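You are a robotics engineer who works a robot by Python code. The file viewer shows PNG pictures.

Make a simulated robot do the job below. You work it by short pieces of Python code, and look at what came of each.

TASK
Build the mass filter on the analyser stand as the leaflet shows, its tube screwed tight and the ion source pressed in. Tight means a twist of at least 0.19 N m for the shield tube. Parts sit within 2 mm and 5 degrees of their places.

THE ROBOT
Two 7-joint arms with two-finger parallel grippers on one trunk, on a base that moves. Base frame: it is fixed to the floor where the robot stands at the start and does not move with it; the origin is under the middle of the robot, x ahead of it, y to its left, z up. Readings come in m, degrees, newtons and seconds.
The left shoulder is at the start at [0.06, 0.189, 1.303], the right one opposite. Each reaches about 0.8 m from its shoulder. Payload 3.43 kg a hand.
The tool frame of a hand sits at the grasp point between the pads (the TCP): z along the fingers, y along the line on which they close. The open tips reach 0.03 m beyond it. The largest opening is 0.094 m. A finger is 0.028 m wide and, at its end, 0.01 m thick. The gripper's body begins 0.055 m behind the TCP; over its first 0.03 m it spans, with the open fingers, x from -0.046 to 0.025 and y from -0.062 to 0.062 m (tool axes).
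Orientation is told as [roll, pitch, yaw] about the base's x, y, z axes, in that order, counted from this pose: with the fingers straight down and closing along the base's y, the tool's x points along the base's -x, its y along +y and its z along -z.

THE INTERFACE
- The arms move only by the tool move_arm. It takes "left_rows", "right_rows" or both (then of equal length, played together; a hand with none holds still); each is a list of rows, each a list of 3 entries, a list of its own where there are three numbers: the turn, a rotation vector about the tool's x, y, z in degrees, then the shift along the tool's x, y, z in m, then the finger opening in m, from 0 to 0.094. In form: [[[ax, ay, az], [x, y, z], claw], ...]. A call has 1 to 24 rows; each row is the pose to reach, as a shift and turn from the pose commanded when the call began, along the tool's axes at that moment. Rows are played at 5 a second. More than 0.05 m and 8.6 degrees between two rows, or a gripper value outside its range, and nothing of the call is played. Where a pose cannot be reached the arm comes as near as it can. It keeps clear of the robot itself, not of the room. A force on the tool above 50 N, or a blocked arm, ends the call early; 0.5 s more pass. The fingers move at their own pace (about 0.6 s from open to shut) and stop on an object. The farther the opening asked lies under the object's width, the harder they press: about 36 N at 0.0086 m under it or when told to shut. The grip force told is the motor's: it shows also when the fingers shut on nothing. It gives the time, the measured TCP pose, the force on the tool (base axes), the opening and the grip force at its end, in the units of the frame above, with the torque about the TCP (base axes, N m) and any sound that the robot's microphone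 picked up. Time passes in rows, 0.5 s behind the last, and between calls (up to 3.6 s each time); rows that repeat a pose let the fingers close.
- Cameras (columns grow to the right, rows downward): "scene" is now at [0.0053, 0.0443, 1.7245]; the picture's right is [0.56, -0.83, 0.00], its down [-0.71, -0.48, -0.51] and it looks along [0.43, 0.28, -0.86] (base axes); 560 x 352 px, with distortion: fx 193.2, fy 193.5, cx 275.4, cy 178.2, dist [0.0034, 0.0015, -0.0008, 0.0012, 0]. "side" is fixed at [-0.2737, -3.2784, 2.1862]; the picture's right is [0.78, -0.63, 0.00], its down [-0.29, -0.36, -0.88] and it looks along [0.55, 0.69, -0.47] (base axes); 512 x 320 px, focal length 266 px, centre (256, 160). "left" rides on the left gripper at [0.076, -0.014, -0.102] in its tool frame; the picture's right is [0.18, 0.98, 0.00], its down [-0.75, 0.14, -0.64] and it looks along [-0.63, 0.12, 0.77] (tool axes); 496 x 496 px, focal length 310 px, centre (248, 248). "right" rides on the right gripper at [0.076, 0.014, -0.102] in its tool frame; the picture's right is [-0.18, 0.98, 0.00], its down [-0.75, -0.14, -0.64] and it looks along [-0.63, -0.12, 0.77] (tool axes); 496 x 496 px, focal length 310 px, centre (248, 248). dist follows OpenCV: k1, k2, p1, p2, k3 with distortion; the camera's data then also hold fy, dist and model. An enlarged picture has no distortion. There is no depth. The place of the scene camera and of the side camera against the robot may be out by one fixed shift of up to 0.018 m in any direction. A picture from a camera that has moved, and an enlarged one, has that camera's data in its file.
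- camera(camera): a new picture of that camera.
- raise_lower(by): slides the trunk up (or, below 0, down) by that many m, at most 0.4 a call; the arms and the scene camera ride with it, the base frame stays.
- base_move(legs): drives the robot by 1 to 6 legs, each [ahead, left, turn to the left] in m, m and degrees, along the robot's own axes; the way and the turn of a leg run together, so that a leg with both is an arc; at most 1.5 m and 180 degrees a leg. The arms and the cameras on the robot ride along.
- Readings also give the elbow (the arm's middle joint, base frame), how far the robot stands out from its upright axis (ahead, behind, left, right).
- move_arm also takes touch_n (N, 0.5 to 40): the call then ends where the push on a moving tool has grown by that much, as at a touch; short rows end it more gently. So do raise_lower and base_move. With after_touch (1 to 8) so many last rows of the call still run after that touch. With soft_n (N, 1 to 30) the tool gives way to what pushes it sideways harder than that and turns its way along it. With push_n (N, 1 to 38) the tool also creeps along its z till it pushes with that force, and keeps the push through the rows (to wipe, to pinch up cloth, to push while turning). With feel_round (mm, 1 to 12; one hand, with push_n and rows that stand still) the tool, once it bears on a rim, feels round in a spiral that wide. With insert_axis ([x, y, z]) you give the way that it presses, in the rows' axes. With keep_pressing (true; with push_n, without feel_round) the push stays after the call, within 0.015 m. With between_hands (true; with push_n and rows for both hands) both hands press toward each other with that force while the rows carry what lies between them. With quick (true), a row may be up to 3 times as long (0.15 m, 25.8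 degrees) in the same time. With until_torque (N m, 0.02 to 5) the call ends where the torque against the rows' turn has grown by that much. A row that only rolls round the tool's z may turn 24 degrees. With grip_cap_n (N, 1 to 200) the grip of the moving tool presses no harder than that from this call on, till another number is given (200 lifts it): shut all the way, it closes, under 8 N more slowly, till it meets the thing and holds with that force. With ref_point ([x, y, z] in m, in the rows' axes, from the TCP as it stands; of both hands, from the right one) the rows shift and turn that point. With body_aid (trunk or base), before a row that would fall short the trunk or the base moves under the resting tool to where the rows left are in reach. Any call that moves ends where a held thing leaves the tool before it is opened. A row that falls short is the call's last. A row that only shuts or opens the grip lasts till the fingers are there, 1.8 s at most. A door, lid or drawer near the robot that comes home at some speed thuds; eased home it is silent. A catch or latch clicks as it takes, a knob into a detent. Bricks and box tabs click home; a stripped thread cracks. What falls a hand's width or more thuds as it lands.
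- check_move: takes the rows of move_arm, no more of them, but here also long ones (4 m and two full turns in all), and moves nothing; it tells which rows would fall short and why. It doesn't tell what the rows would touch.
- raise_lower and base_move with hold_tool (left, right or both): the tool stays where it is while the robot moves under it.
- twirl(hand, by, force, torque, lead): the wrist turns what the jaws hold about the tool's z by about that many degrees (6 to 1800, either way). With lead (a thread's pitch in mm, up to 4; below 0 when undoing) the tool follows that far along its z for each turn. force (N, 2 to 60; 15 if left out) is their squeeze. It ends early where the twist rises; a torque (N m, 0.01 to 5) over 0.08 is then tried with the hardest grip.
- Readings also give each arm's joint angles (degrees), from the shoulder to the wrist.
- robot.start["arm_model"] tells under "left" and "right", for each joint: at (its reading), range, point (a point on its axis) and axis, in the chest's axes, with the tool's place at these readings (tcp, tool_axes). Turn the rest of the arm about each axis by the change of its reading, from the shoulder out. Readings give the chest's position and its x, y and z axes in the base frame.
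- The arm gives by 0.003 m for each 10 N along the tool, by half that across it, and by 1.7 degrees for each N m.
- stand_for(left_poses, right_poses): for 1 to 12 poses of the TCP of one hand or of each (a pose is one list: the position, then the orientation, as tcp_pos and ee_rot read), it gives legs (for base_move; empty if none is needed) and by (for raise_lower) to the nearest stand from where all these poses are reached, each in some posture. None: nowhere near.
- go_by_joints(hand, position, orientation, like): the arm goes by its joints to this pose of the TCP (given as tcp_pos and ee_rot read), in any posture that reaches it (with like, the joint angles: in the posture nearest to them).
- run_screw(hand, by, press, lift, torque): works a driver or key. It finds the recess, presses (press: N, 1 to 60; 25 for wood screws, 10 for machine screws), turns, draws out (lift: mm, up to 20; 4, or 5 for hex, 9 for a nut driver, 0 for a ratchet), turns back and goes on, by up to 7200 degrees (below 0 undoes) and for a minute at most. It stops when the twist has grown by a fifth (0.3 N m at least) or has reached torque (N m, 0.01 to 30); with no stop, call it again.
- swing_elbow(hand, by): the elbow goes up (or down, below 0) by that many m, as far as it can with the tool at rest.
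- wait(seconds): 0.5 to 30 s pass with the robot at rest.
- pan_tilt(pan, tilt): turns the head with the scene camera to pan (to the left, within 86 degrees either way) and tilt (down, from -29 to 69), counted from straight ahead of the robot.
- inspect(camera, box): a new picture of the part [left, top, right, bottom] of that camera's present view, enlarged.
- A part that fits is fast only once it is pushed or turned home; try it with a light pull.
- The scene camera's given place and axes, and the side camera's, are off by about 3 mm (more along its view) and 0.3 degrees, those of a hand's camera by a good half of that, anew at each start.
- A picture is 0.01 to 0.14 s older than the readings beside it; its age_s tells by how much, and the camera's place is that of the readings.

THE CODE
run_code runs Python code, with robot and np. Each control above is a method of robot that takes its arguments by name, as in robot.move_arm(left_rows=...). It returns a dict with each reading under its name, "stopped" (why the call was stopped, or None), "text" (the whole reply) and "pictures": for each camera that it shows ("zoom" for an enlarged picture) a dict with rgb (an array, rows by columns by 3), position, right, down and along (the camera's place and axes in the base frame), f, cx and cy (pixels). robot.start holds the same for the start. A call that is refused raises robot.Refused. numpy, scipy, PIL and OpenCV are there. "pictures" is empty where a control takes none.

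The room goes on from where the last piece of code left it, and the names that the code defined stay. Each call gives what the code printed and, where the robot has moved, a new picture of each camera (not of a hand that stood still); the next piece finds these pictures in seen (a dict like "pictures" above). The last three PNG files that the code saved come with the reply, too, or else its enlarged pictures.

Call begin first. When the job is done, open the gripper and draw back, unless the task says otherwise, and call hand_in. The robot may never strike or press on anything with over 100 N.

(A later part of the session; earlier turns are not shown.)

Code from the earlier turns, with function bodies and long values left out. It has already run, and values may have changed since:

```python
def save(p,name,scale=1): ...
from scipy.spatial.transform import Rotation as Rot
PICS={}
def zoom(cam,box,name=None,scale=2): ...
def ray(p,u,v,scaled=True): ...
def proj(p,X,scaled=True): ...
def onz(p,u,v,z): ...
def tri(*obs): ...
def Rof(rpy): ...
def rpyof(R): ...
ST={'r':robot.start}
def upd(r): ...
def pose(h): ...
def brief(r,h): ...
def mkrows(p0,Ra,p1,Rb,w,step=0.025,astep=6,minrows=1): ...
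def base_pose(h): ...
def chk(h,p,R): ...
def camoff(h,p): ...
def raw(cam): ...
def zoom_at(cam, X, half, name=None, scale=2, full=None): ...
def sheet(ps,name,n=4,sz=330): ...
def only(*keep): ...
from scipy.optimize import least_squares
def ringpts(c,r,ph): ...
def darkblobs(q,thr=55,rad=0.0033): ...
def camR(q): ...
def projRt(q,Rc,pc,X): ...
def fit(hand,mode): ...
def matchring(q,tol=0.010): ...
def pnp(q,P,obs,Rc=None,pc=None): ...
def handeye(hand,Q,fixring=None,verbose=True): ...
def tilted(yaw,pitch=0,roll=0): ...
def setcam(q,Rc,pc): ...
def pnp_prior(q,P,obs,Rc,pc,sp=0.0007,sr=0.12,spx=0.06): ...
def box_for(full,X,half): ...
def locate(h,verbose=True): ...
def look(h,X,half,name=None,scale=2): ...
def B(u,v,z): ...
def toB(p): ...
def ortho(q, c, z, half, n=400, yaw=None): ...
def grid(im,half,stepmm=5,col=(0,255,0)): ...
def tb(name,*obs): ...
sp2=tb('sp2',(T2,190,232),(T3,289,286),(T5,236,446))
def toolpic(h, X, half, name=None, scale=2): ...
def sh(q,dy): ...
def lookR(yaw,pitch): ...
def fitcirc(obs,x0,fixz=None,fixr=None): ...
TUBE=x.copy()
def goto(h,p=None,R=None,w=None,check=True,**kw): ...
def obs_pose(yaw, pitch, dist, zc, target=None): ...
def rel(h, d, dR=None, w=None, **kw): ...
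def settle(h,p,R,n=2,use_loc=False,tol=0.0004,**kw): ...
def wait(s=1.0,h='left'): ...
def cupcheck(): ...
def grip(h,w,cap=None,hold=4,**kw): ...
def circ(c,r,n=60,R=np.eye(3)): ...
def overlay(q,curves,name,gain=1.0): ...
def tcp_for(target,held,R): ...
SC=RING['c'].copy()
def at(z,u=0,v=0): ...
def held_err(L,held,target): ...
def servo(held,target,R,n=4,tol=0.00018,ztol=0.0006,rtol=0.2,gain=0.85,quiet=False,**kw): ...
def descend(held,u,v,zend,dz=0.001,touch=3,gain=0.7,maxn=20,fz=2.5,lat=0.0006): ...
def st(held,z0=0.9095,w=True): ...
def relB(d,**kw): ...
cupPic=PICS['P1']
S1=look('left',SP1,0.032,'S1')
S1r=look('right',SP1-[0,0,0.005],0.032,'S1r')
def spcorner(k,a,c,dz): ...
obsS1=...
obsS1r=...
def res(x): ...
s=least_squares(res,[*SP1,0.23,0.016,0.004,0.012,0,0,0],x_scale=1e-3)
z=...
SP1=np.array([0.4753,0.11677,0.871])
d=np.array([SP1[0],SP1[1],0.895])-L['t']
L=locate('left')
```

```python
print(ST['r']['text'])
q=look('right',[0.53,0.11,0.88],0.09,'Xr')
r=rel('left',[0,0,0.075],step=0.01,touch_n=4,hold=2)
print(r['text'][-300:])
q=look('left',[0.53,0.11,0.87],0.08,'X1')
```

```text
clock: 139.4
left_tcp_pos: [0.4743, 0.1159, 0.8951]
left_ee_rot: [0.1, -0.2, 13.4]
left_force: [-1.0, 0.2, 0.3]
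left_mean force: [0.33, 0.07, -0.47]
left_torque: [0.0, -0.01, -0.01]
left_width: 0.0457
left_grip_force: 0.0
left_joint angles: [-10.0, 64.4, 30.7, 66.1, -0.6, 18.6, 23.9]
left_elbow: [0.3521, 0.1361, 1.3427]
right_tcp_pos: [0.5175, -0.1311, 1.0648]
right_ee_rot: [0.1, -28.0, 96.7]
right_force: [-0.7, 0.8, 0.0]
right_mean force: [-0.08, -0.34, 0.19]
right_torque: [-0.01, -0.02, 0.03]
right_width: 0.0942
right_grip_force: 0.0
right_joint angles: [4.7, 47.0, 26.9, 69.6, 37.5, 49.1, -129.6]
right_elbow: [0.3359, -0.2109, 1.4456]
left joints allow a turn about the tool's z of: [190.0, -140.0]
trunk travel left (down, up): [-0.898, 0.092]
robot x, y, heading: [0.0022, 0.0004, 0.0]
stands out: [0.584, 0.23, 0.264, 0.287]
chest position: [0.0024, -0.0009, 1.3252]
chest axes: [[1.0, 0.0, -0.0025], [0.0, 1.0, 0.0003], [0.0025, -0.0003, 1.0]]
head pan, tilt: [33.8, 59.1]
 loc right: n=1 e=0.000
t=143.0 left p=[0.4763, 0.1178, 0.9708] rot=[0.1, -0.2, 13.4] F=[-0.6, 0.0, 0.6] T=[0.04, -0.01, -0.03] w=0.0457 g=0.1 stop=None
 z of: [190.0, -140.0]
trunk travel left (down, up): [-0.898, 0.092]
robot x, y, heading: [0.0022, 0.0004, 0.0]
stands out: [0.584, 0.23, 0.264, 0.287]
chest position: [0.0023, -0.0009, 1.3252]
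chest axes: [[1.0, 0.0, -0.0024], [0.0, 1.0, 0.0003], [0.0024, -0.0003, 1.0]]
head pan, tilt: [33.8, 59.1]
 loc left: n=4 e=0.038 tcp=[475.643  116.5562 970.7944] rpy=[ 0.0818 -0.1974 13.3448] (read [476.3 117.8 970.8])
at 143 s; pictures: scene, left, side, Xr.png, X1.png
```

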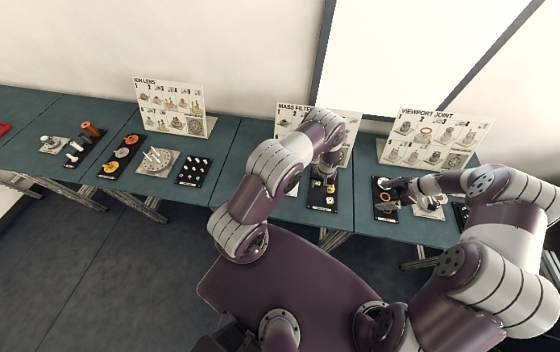

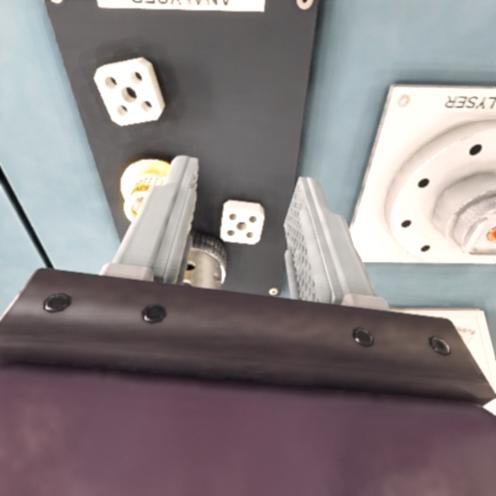

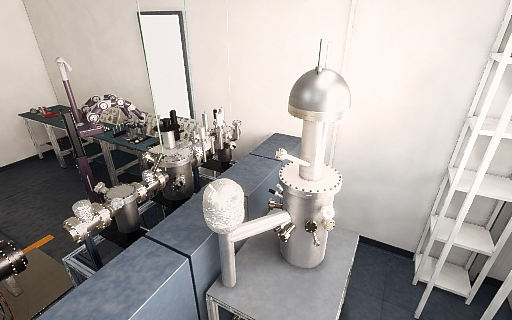

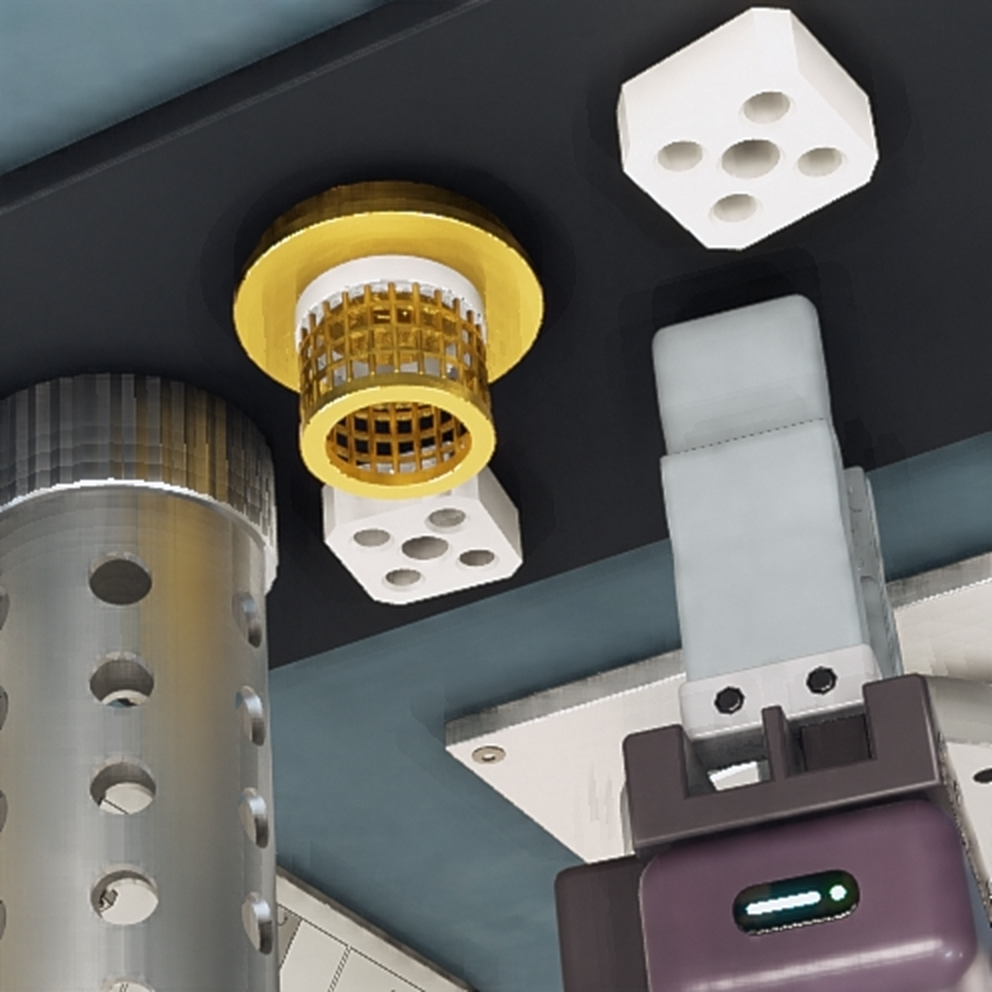

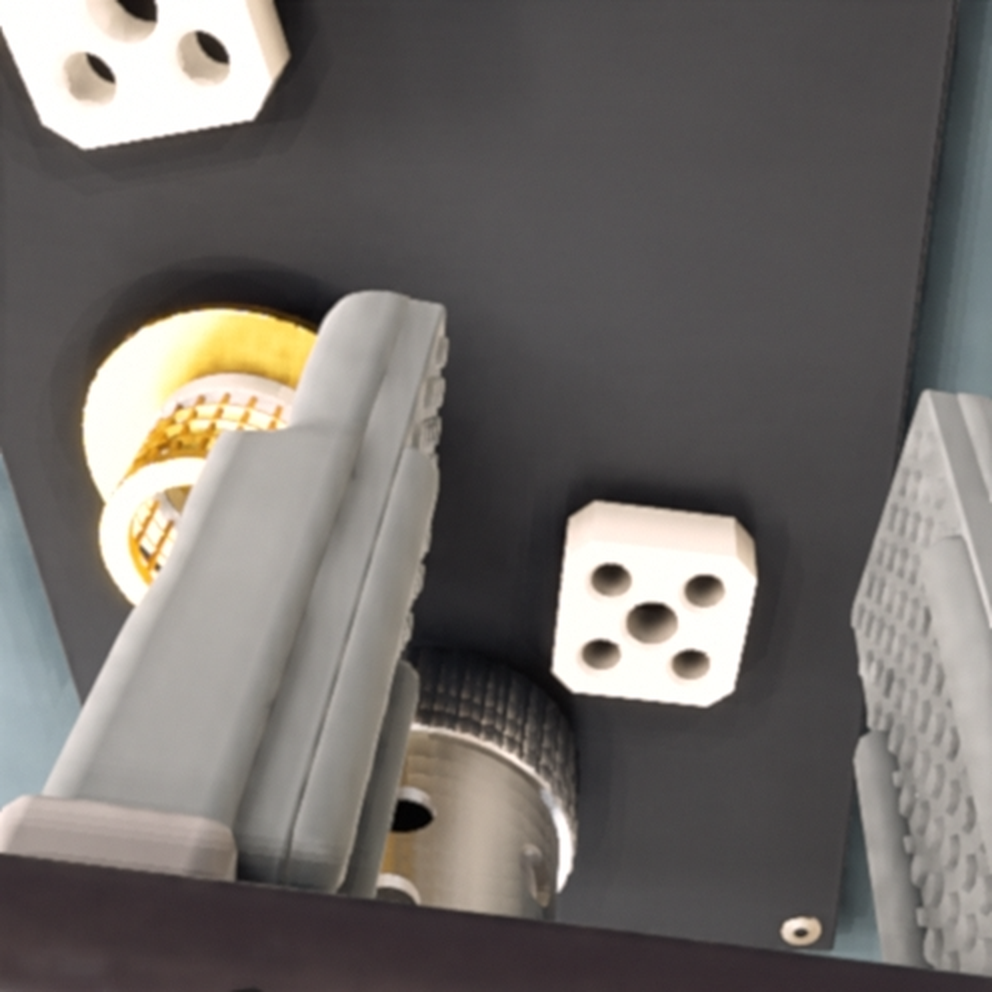

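```python
def fitsp(q,obs,x0,fixz=True,zs=1,full=False):
    # obs: (corner, lower, u, v); x0: x,y,ztop,yaw(deg)
    def res(x):
        Rz=Rot.from_euler('z',x[3]).as_matrix(); o=[]
        for k,lo,u,v in obs: o+=list(proj(q,x[:3]+Rz@spcorner(k,0.016,0.004,-0.012*lo))-[u,v])
        return np.array(o+[(x[2]-x0[2])/(1e-5 if fixz else 0.01)])
    s=least_squares(res,[*x0[:3],np.radians(x0[3])],x_scale=1e-3); x=s.x.copy(); x[3]=np.degrees(x[3])
    print('spacer',x[:3]*1000,x[3],'rms',np.sqrt(np.mean(s.fun**2))); return x
def spcurves(c,R):
    top=np.array([c+R@spcorner(k%8,0.016,0.004,0) for k in range(9)]); bot=top+R@[0,0,-0.012]
    return [top,(bot,(0,128,255))]+[circ(c+R@[a*0.008,b*0.008,-0.0008],0.0035,R=R) for a in (-1,1) for b in (-1,1)]
X1=PICS['X1']
x=fitsp(X1,[(0,1,594,501),(1,1,734,517),(7,1,568,518),(2,0,756,581),(3,0,734,692),(4,0,706,707),(5,0,574,692),(6,0,553,672)],[0.55,0.145,0.871,15])
SP1=x[:3].copy(); Y1=x[3]
Rz=Rot.from_euler('z',Y1,degrees=True).as_matrix()
print('tube in spacer frame',(np.array([TUBE[0],TUBE[1],0.871])-SP1)@Rz*1000,'ion',(np.array([0.541,0.0723,0.871])-SP1)@Rz*1000)
tb0=np.array([TUBE[0],TUBE[1],0.859])
overlay(X1,spcurves(SP1,Rz)+[circ(tb0,0.028),circ(tb0+[0,0,0.02],0.028)],'o1')
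for pt in (-25,-30,-35):
    R=tilted(Y1,pt); print(pt,chk('left',SP1+[-0.03,-0.01,0.03],R))
```

```text
spacer [543.1349 142.9741 871.0005] 15.92051756514568 rms 1.0314650450422564
tube in spacer frame [ 46.174  -37.294   -0.0005] ion [-21.4391 -67.3776  -0.0005]
-25 every row is in reach
-30 every row is in reach
-35 every row is in reach
at 143 s; pictures: scene, side, o1.png
```

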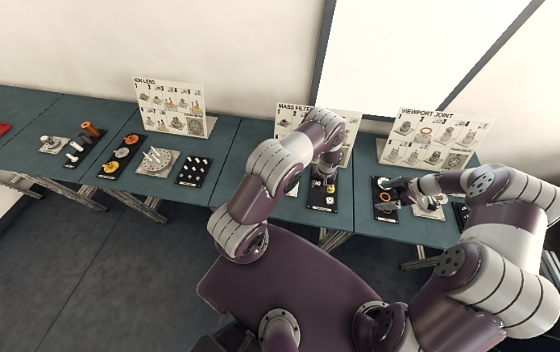

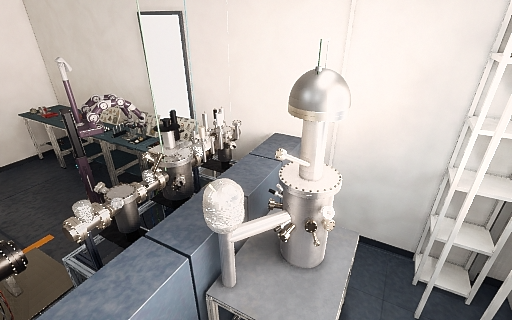

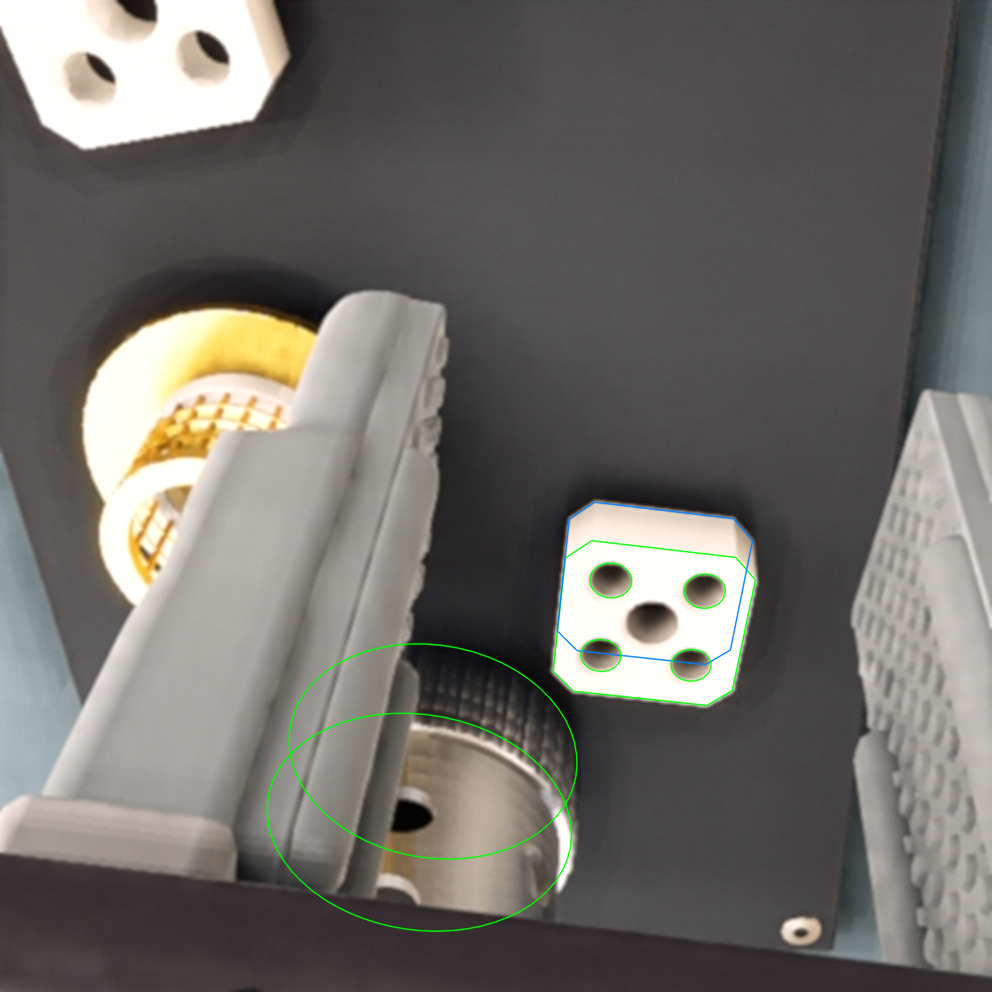

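```python
Rt=tilted(Y1,-22); fw=Rz[:,0]
tipc=np.array([SP1[0],SP1[1],0.859+0.0079])-0.003*fw
pg=tipc-Rt[:,2]*0.030
r=goto('left',pg-fw*0.045+[0,0,0.06],Rt,w=0.042,hold=1)
r=goto('left',pg-fw*0.010+[0,0,0.025],Rt,touch_n=4,step=0.008,hold=2)
q=look('left',SP1,0.04,'X2')
overlay(q,spcurves(SP1,Rz),'o1')
q=look('right',[0.55,0.13,0.92],0.09,'Xr')
```

```text
t=144.5 left p=[0.4858, 0.1261, 0.9552] rot=[-0.2, -22.1, 15.7] F=[-0.4, 0.3, -0.3] T=[0.02, -0.02, 0.0] w=0.0418 g=0.2 stop=None
t=147.0 left p=[0.5193, 0.1349, 0.921] rot=[-0.2, -22.2, 15.7] F=[-0.5, 0.1, 0.4] T=[0.01, -0.02, -0.04] w=0.0418 g=0.0 stop=None
 loc left: n=0 e=0.000 tcp=[519.3 134.9 921. ] rpy=[ -0.2 -22.2  15.7] (read [519.3 134.9 921. ])
 loc right: n=3 e=0.003
at 147 s; pictures: scene, left, side, X2.png, o1.png, Xr.png
```

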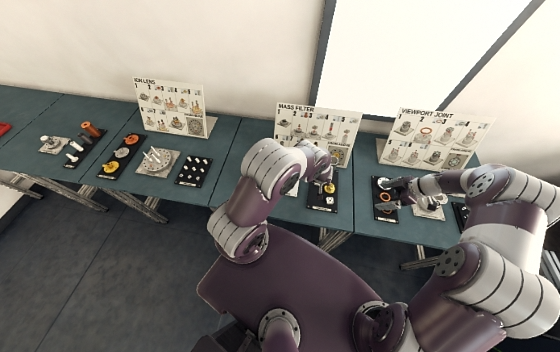

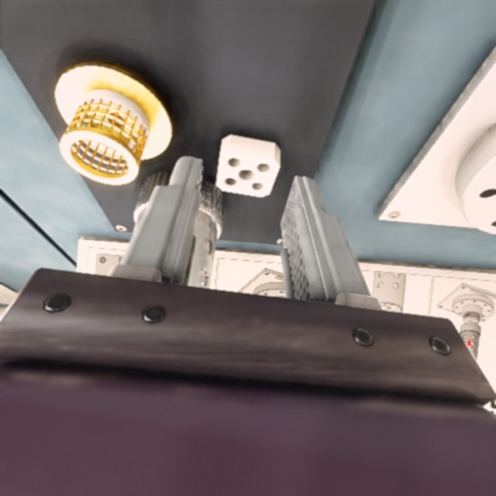

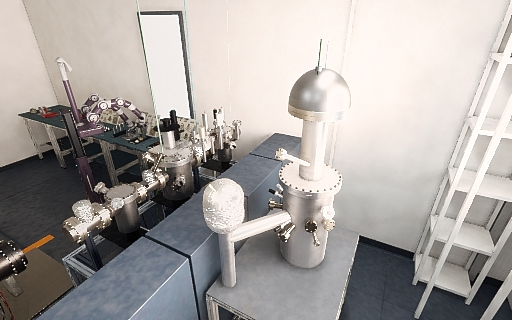

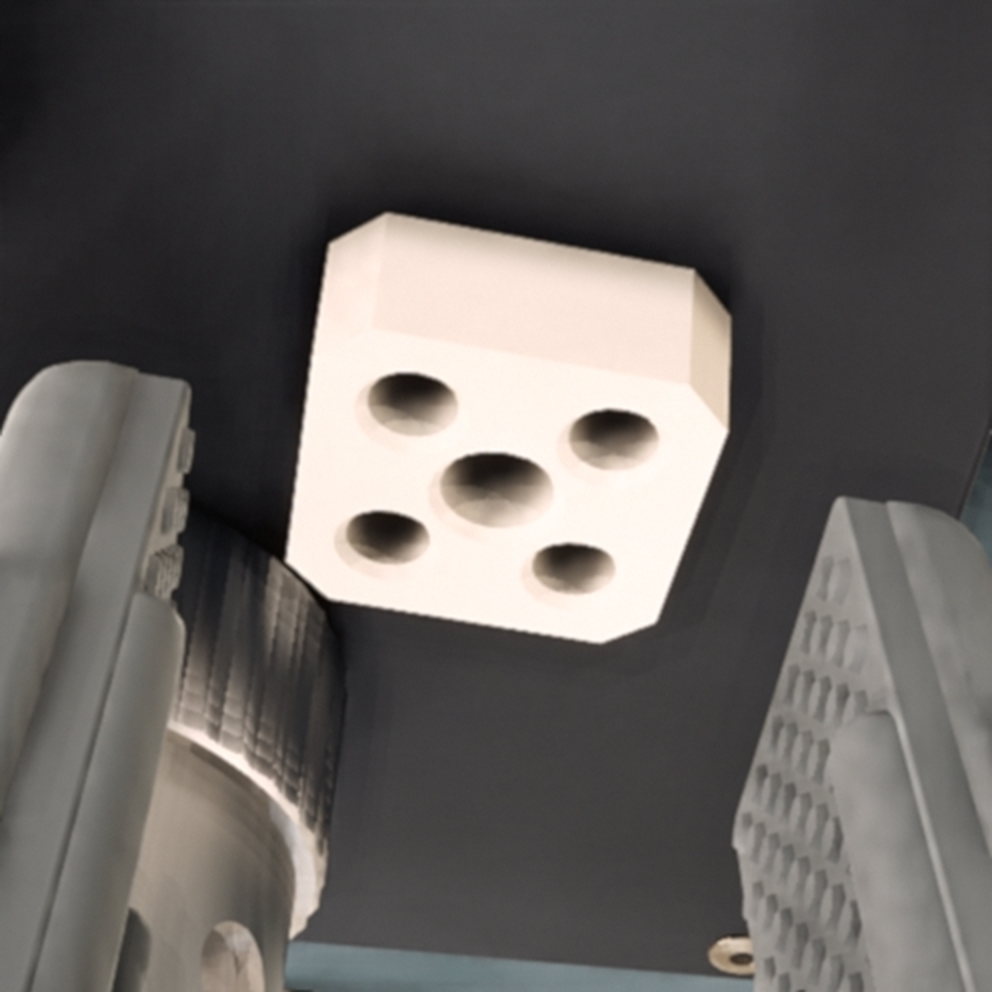

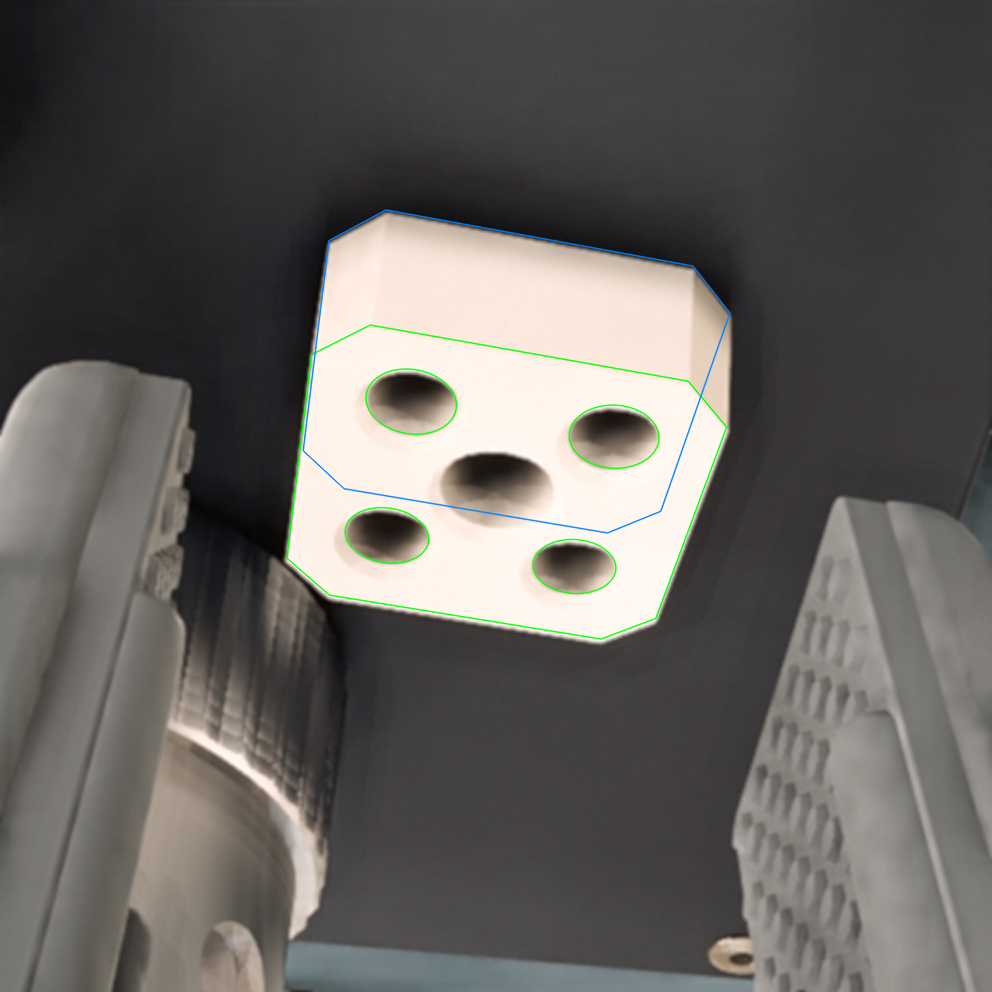

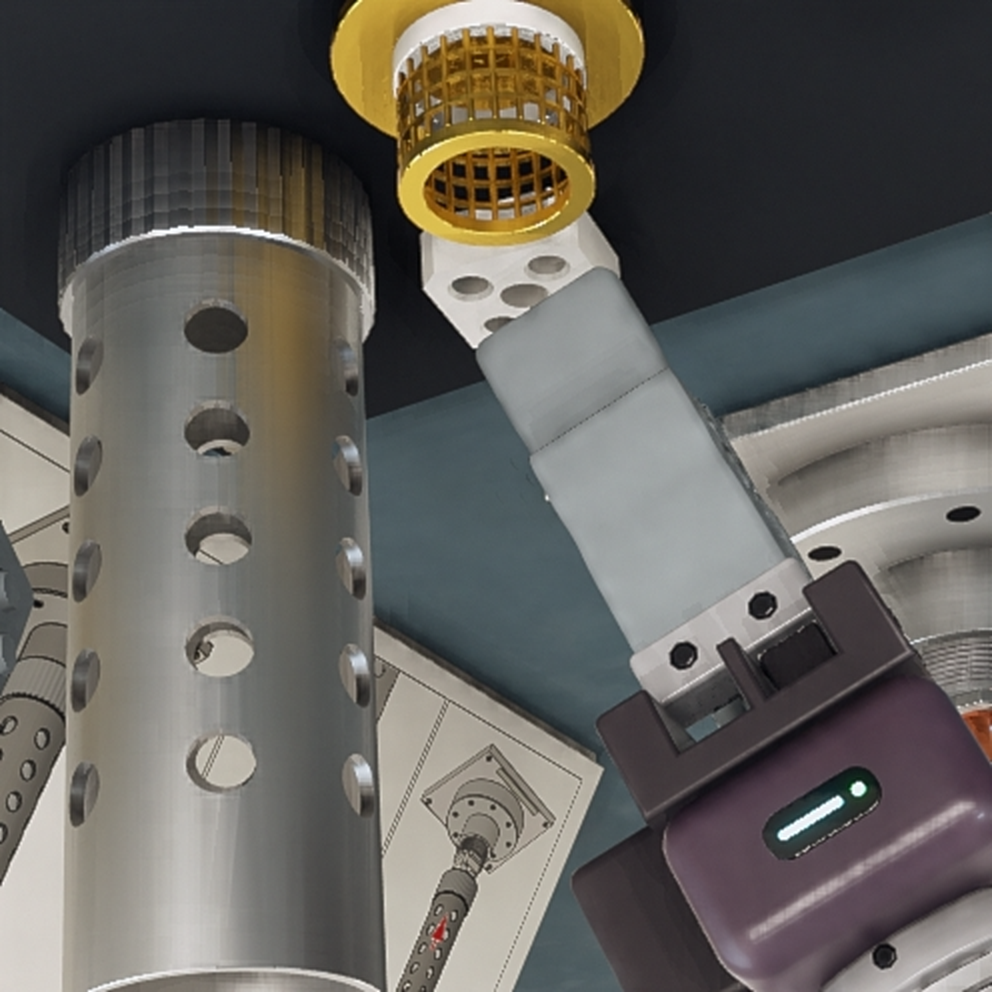

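```python
d=pg-pose('left')[0]; print(d)
r=rel('left',d,touch_n=3,step=0.004,hold=2)
q=look('left',SP1,0.04,'X2')
overlay(q,spcurves(SP1,Rz),'o1')
q=look('right',[0.55,0.13,0.92],0.09,'Xr')
```

```text
[ 0.0101  0.0042 -0.0263]
t=149.2 left p=[0.5292, 0.1395, 0.8941] rot=[-0.2, -22.2, 15.7] F=[0.5, 0.0, 0.7] T=[-0.01, 0.0, 0.0] w=0.0418 g=0.1 stop=None
 loc left: n=0 e=0.000 tcp=[529.2 139.5 894.1] rpy=[ -0.2 -22.2  15.7] (read [529.2 139.5 894.1])
 loc right: n=2 e=0.000
at 149 s; pictures: scene, left, side, X2.png, o1.png, Xr.png
```

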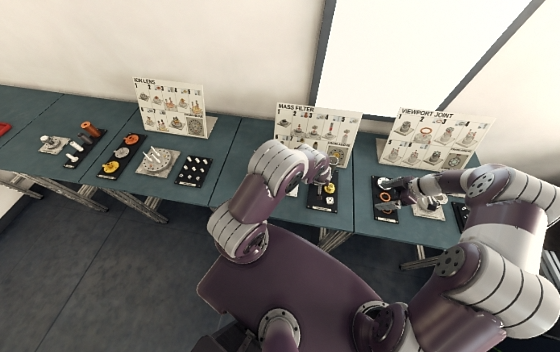

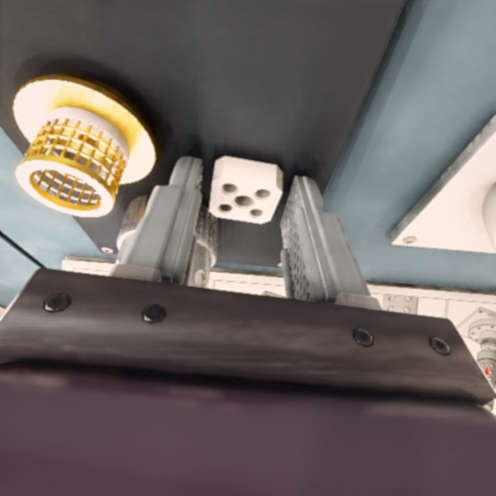

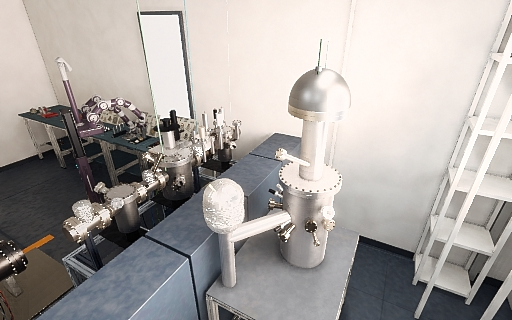

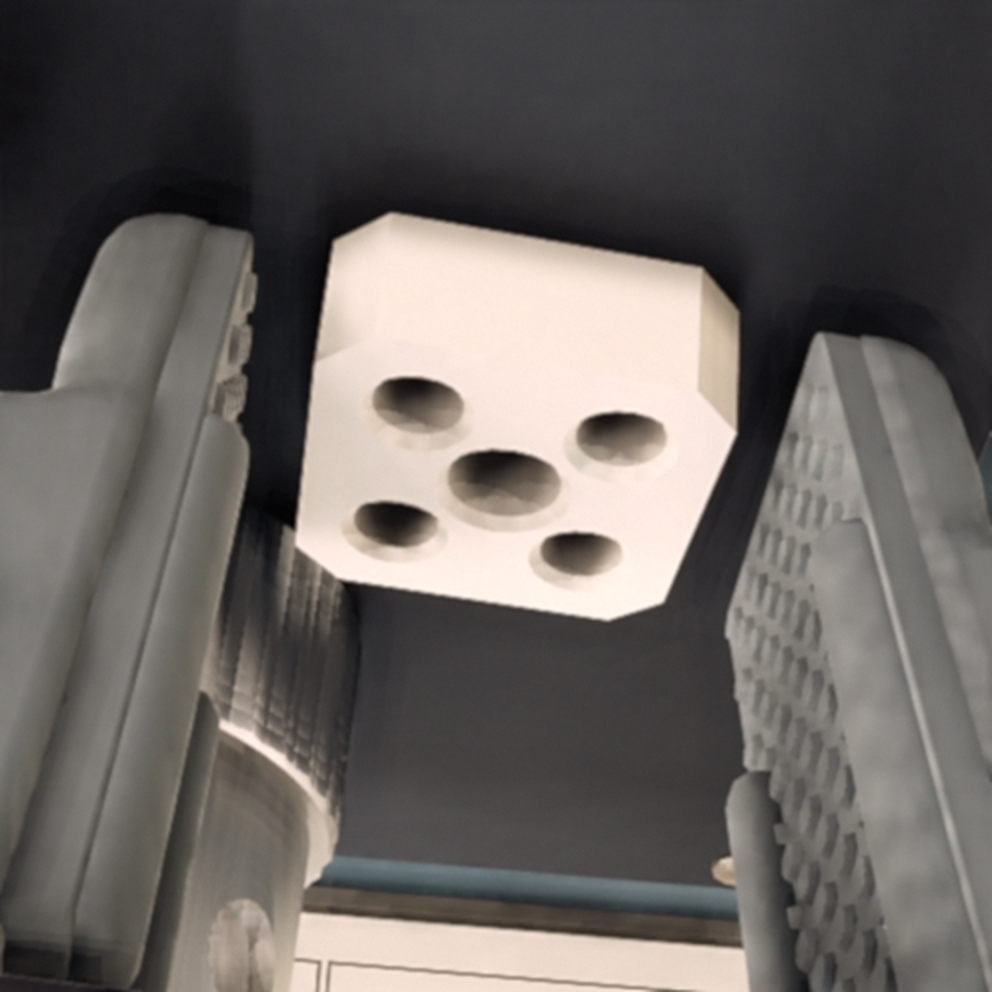

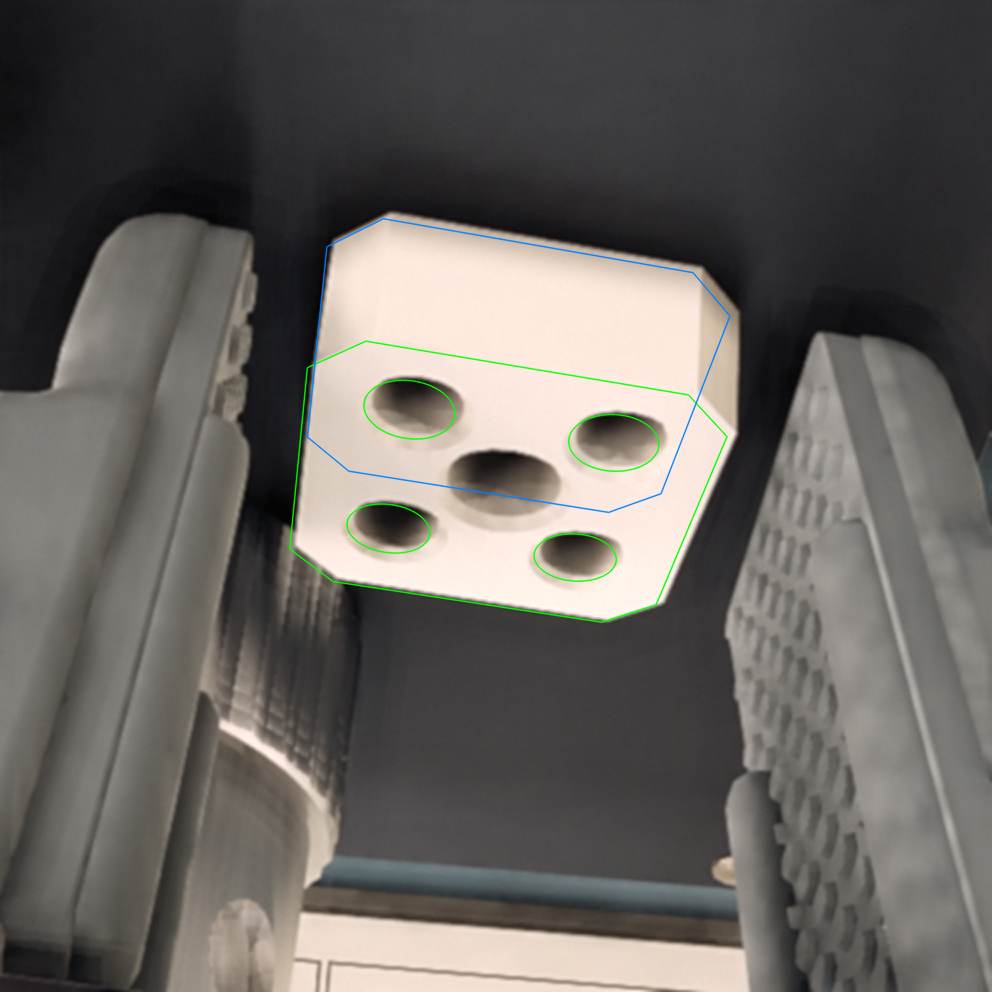

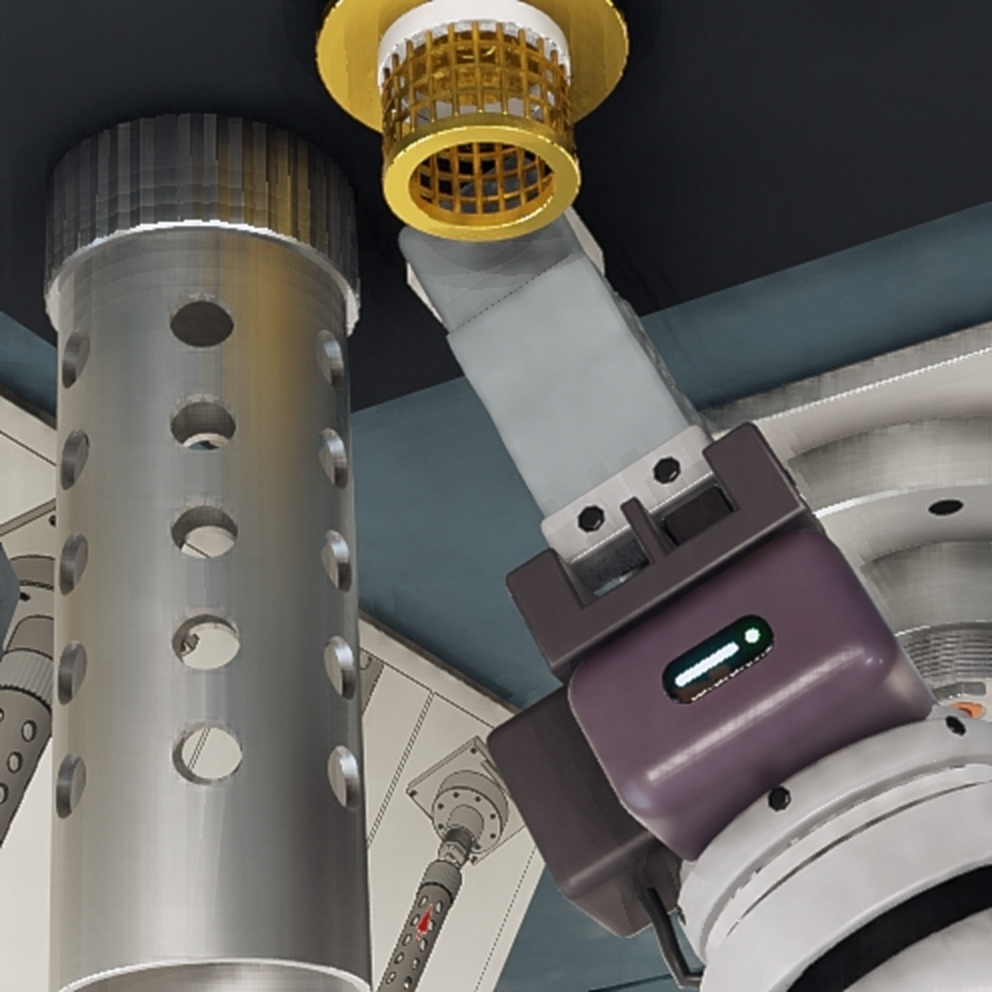

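```python
r=grip('left',0.0,cap=14,hold=6)
assert 0.028<r['left_width']<0.034
r=rel('left',-fw*0.004+[0,0,0.010],step=0.004)
dest=np.array([0.478,0.119,0.871])
r=rel('left',dest-SP1+fw*0.004,step=0.012,hold=1)
q=look('right',dest,0.05,'Xr')
r=rel('left',[0,0,-0.013],step=0.001,touch_n=3,hold=1)
q=look('left',dest,0.04,'X2')
```

```text
t=151.2 left p=[0.529, 0.1394, 0.8942] rot=[0.1, -22.4, 15.6] F=[0.1, -0.1, 0.2] T=[-0.01, 0.01, 0.03] w=0.0317 g=14.8 stop=None
t=152.2 left p=[0.5251, 0.1374, 0.9042] rot=[0.1, -22.4, 15.6] F=[-0.1, 1.4, -0.1] T=[0.03, -0.01, 0.0] w=0.0317 g=14.6 stop=None
t=153.7 left p=[0.4634, 0.1143, 0.9042] rot=[0.1, -22.4, 15.6] F=[-0.5, -0.8, -0.6] T=[-0.01, 0.0, -0.01] w=0.0317 g=15.3 stop=None
 loc right: n=1 e=0.000
t=156.8 left p=[0.4648, 0.1162, 0.894] rot=[0.1, -22.4, 15.6] F=[-0.3, -0.6, -0.2] T=[-0.01, 0.01, 0.0] w=0.0317 g=14.5 stop=stopped in row 13 (left hand): the force on the tool changed by as much as was asked; the commanded pose now lies on the row's line, as far along as the tool got
 loc left: n=0 e=0.000 tcp=[464.8 116.2 894. ] rpy=[  0.1 -22.4  15.6] (read [464.8 116.2 894. ])
at 157 s; pictures: scene, left, side, Xr.png, X2.png
```

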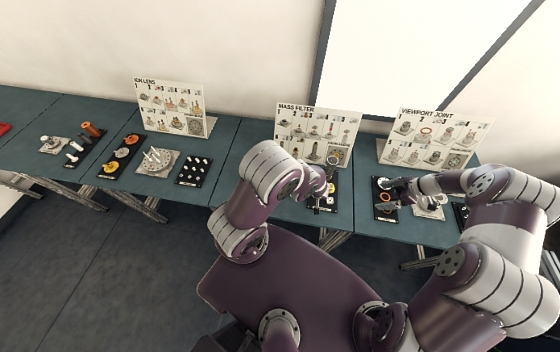

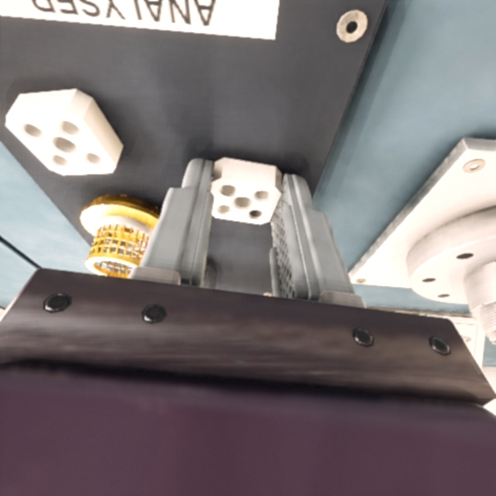

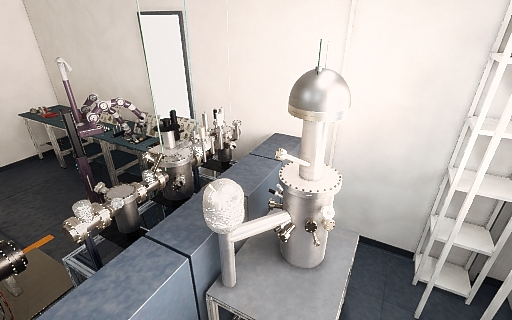

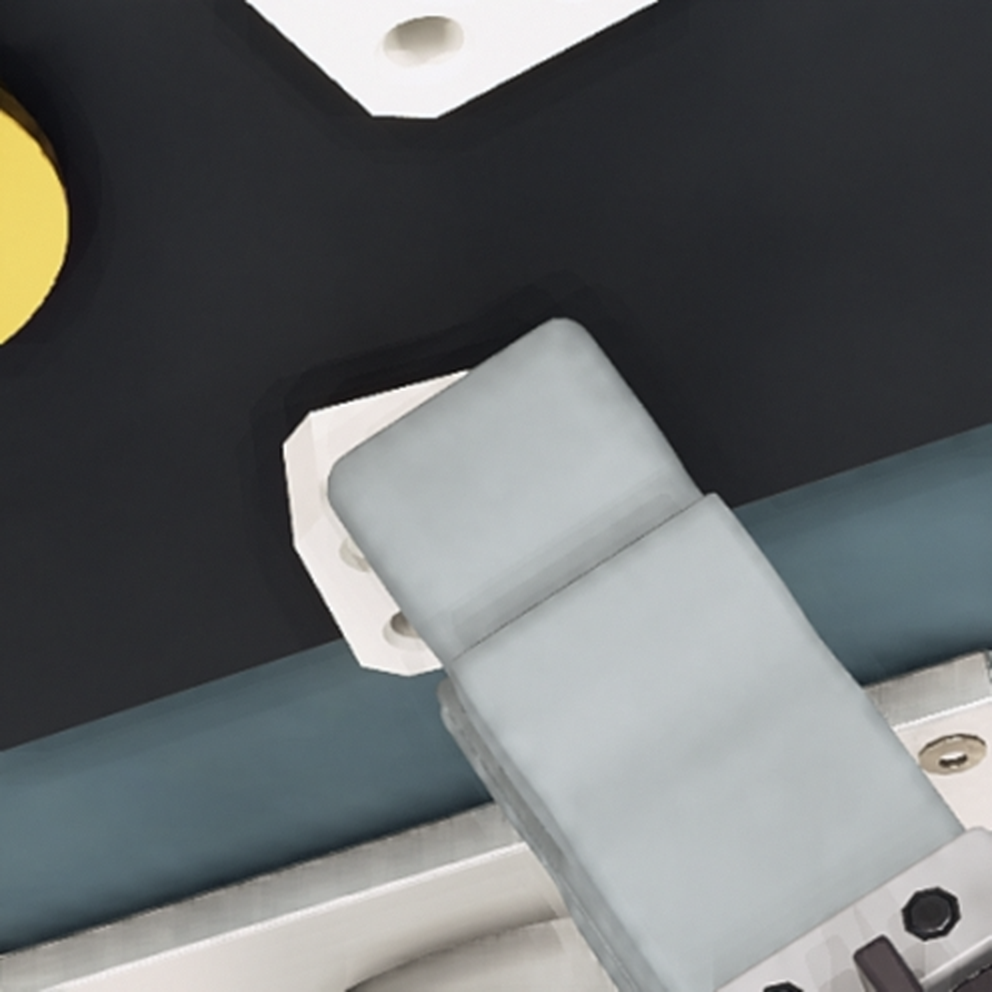

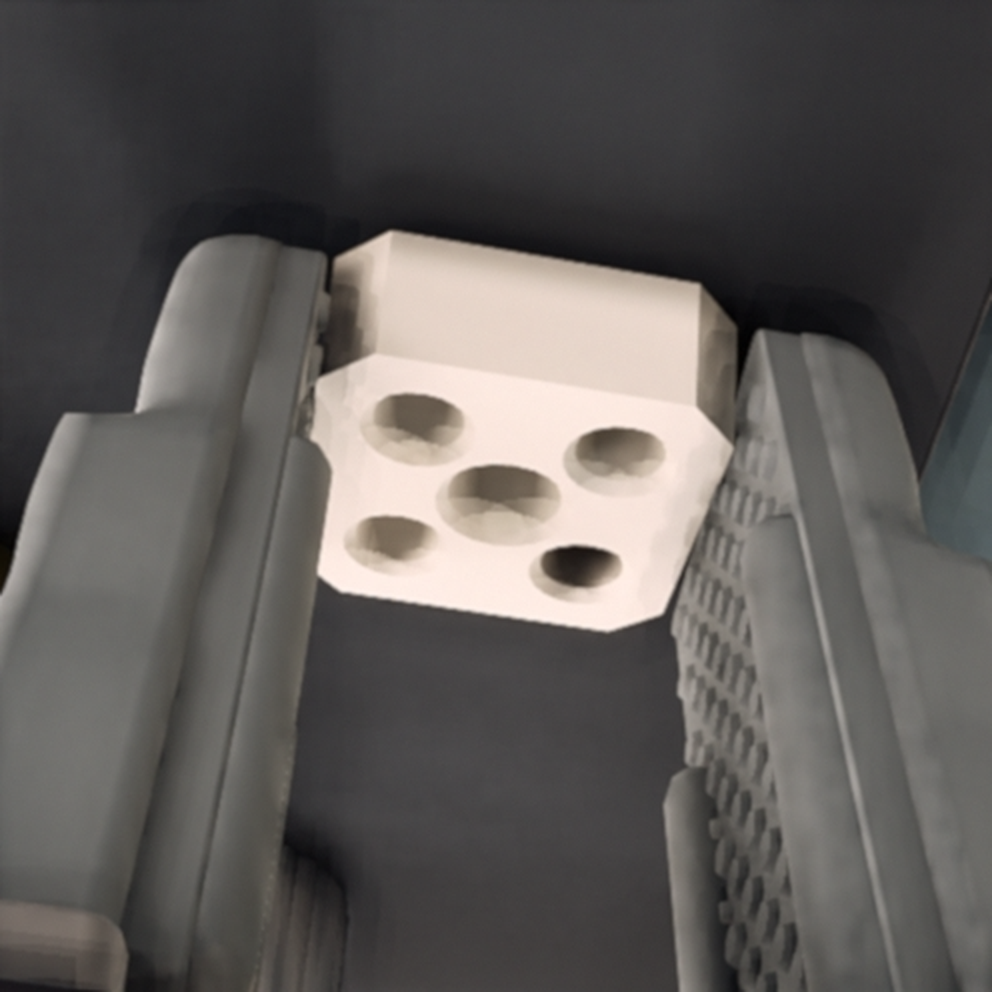

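```python
r=grip('left',0.044,hold=4)
r=rel('left',[0,0,0.035],step=0.007)
SP1=np.array([0.4788,0.1195,0.871]); R1=tilted(15.6)
r=goto('left',[SP1[0],SP1[1],0.925],R1,hold=2,step=0.01,astep=4)
S1=look('left',SP1,0.032,'S1')
```

```text
t=158.0 left p=[0.4644, 0.1162, 0.8942] rot=[0.1, -22.3, 15.6] F=[-0.9, -0.3, 0.2] T=[0.01, -0.03, 0.03] w=0.0439 g=0.1 stop=None
t=159.5 left p=[0.4639, 0.1146, 0.9267] rot=[0.1, -22.3, 15.5] F=[-0.2, -0.5, -0.4] T=[0.0, -0.02, 0.02] w=0.0439 g=0.0 stop=None
t=161.2 left p=[0.4785, 0.1195, 0.9241] rot=[-0.1, -0.2, 15.7] F=[-0.2, -0.3, 0.4] T=[-0.01, -0.01, -0.01] w=0.0439 g=0.1 stop=None
 loc left: n=3 e=0.020 tcp=[478.4254 119.2298 923.7729] rpy=[-0.0666 -0.2894 15.6647] (read [478.5 119.5 924.1])
at 161 s; pictures: scene, left, side, S1.png
```

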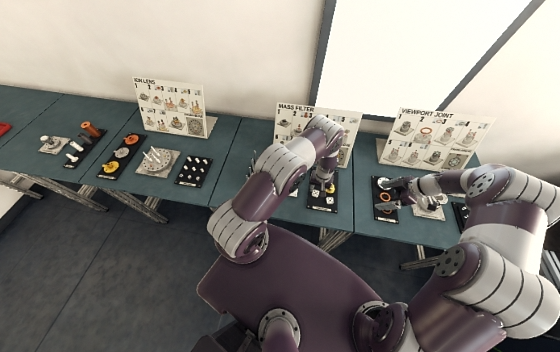

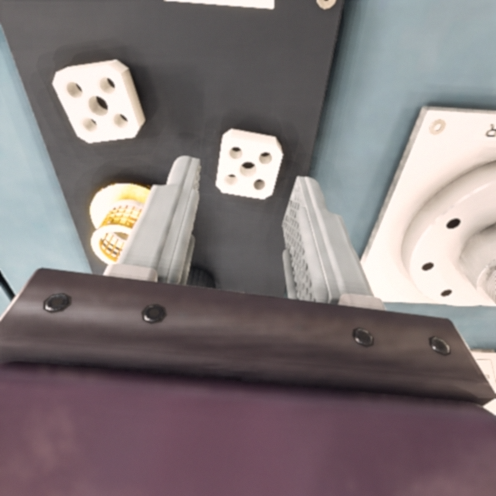

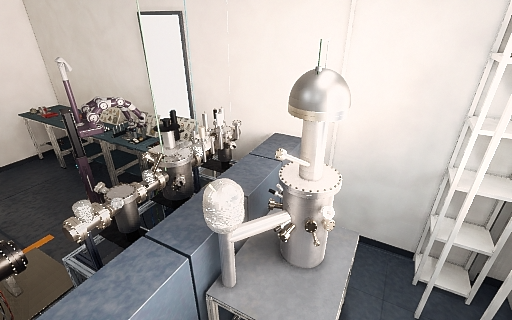

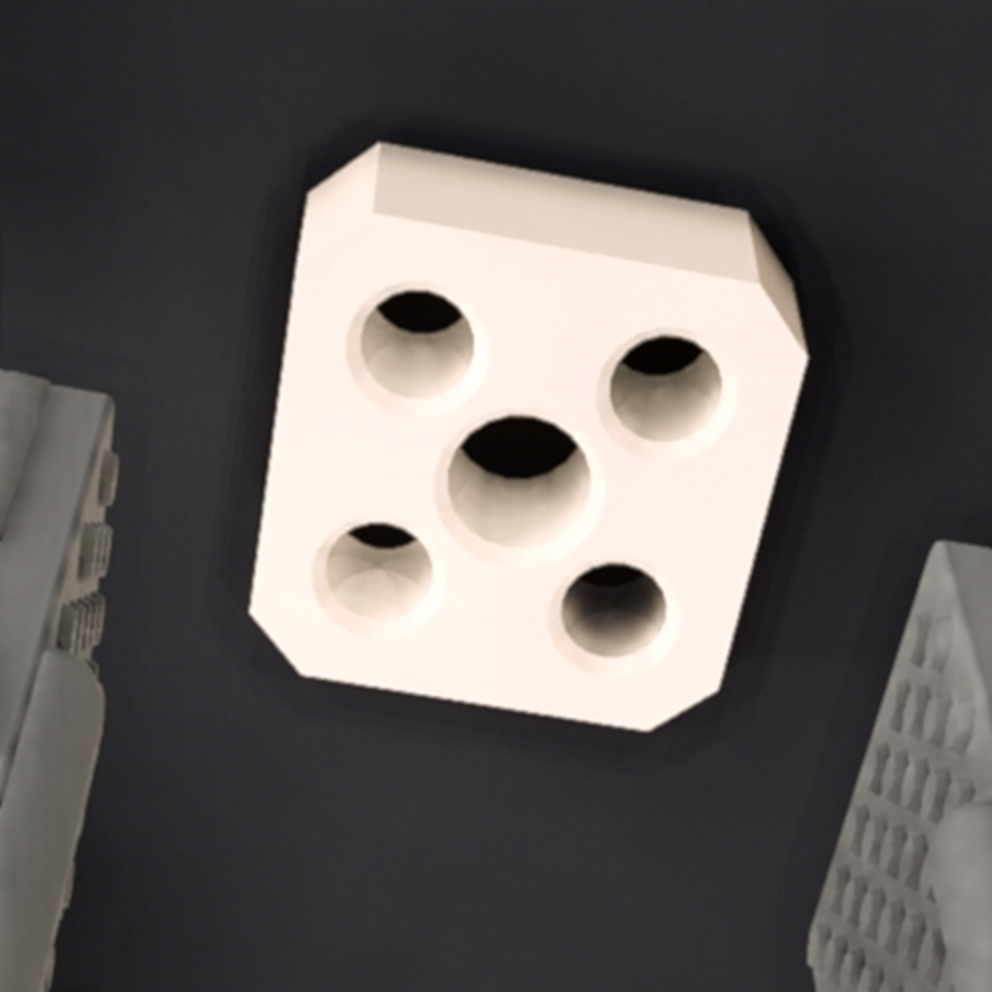

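```python
x=fitsp(S1,[(0,0,374,212),(1,0,760,284),(2,0,808,356),(3,0,720,690),(4,0,649,732),(5,0,301,675),(6,0,250,611),(0,1,379,142),(1,1,748,210),(7,1,308,192)],[*SP1,15.6])
SP1=x[:3].copy()
L=locate('left'); d=np.array([SP1[0],SP1[1],0.895])-L['t']; print(d)
r=rel('left',d,dR=[0,0.2,x[3]-rpyof(L['R'])[2]],touch_n=4,step=0.004,hold=2)
S2=toolpic('left',[0,0,0.026],0.032,'S2')
```

```text
spacer [477.6469 120.6692 871.0008] 15.684267437076471 rms 0.9339934218459766
[-0.0008  0.0014 -0.0288]
t=163.5 left p=[0.4788, 0.1192, 0.8955] rot=[0.0, 0.1, 15.7] F=[-0.4, 0.9, -0.5] T=[-0.02, -0.04, 0.02] w=0.0439 g=0.0 stop=None
at 164 s; pictures: scene, left, side, S2.png
```

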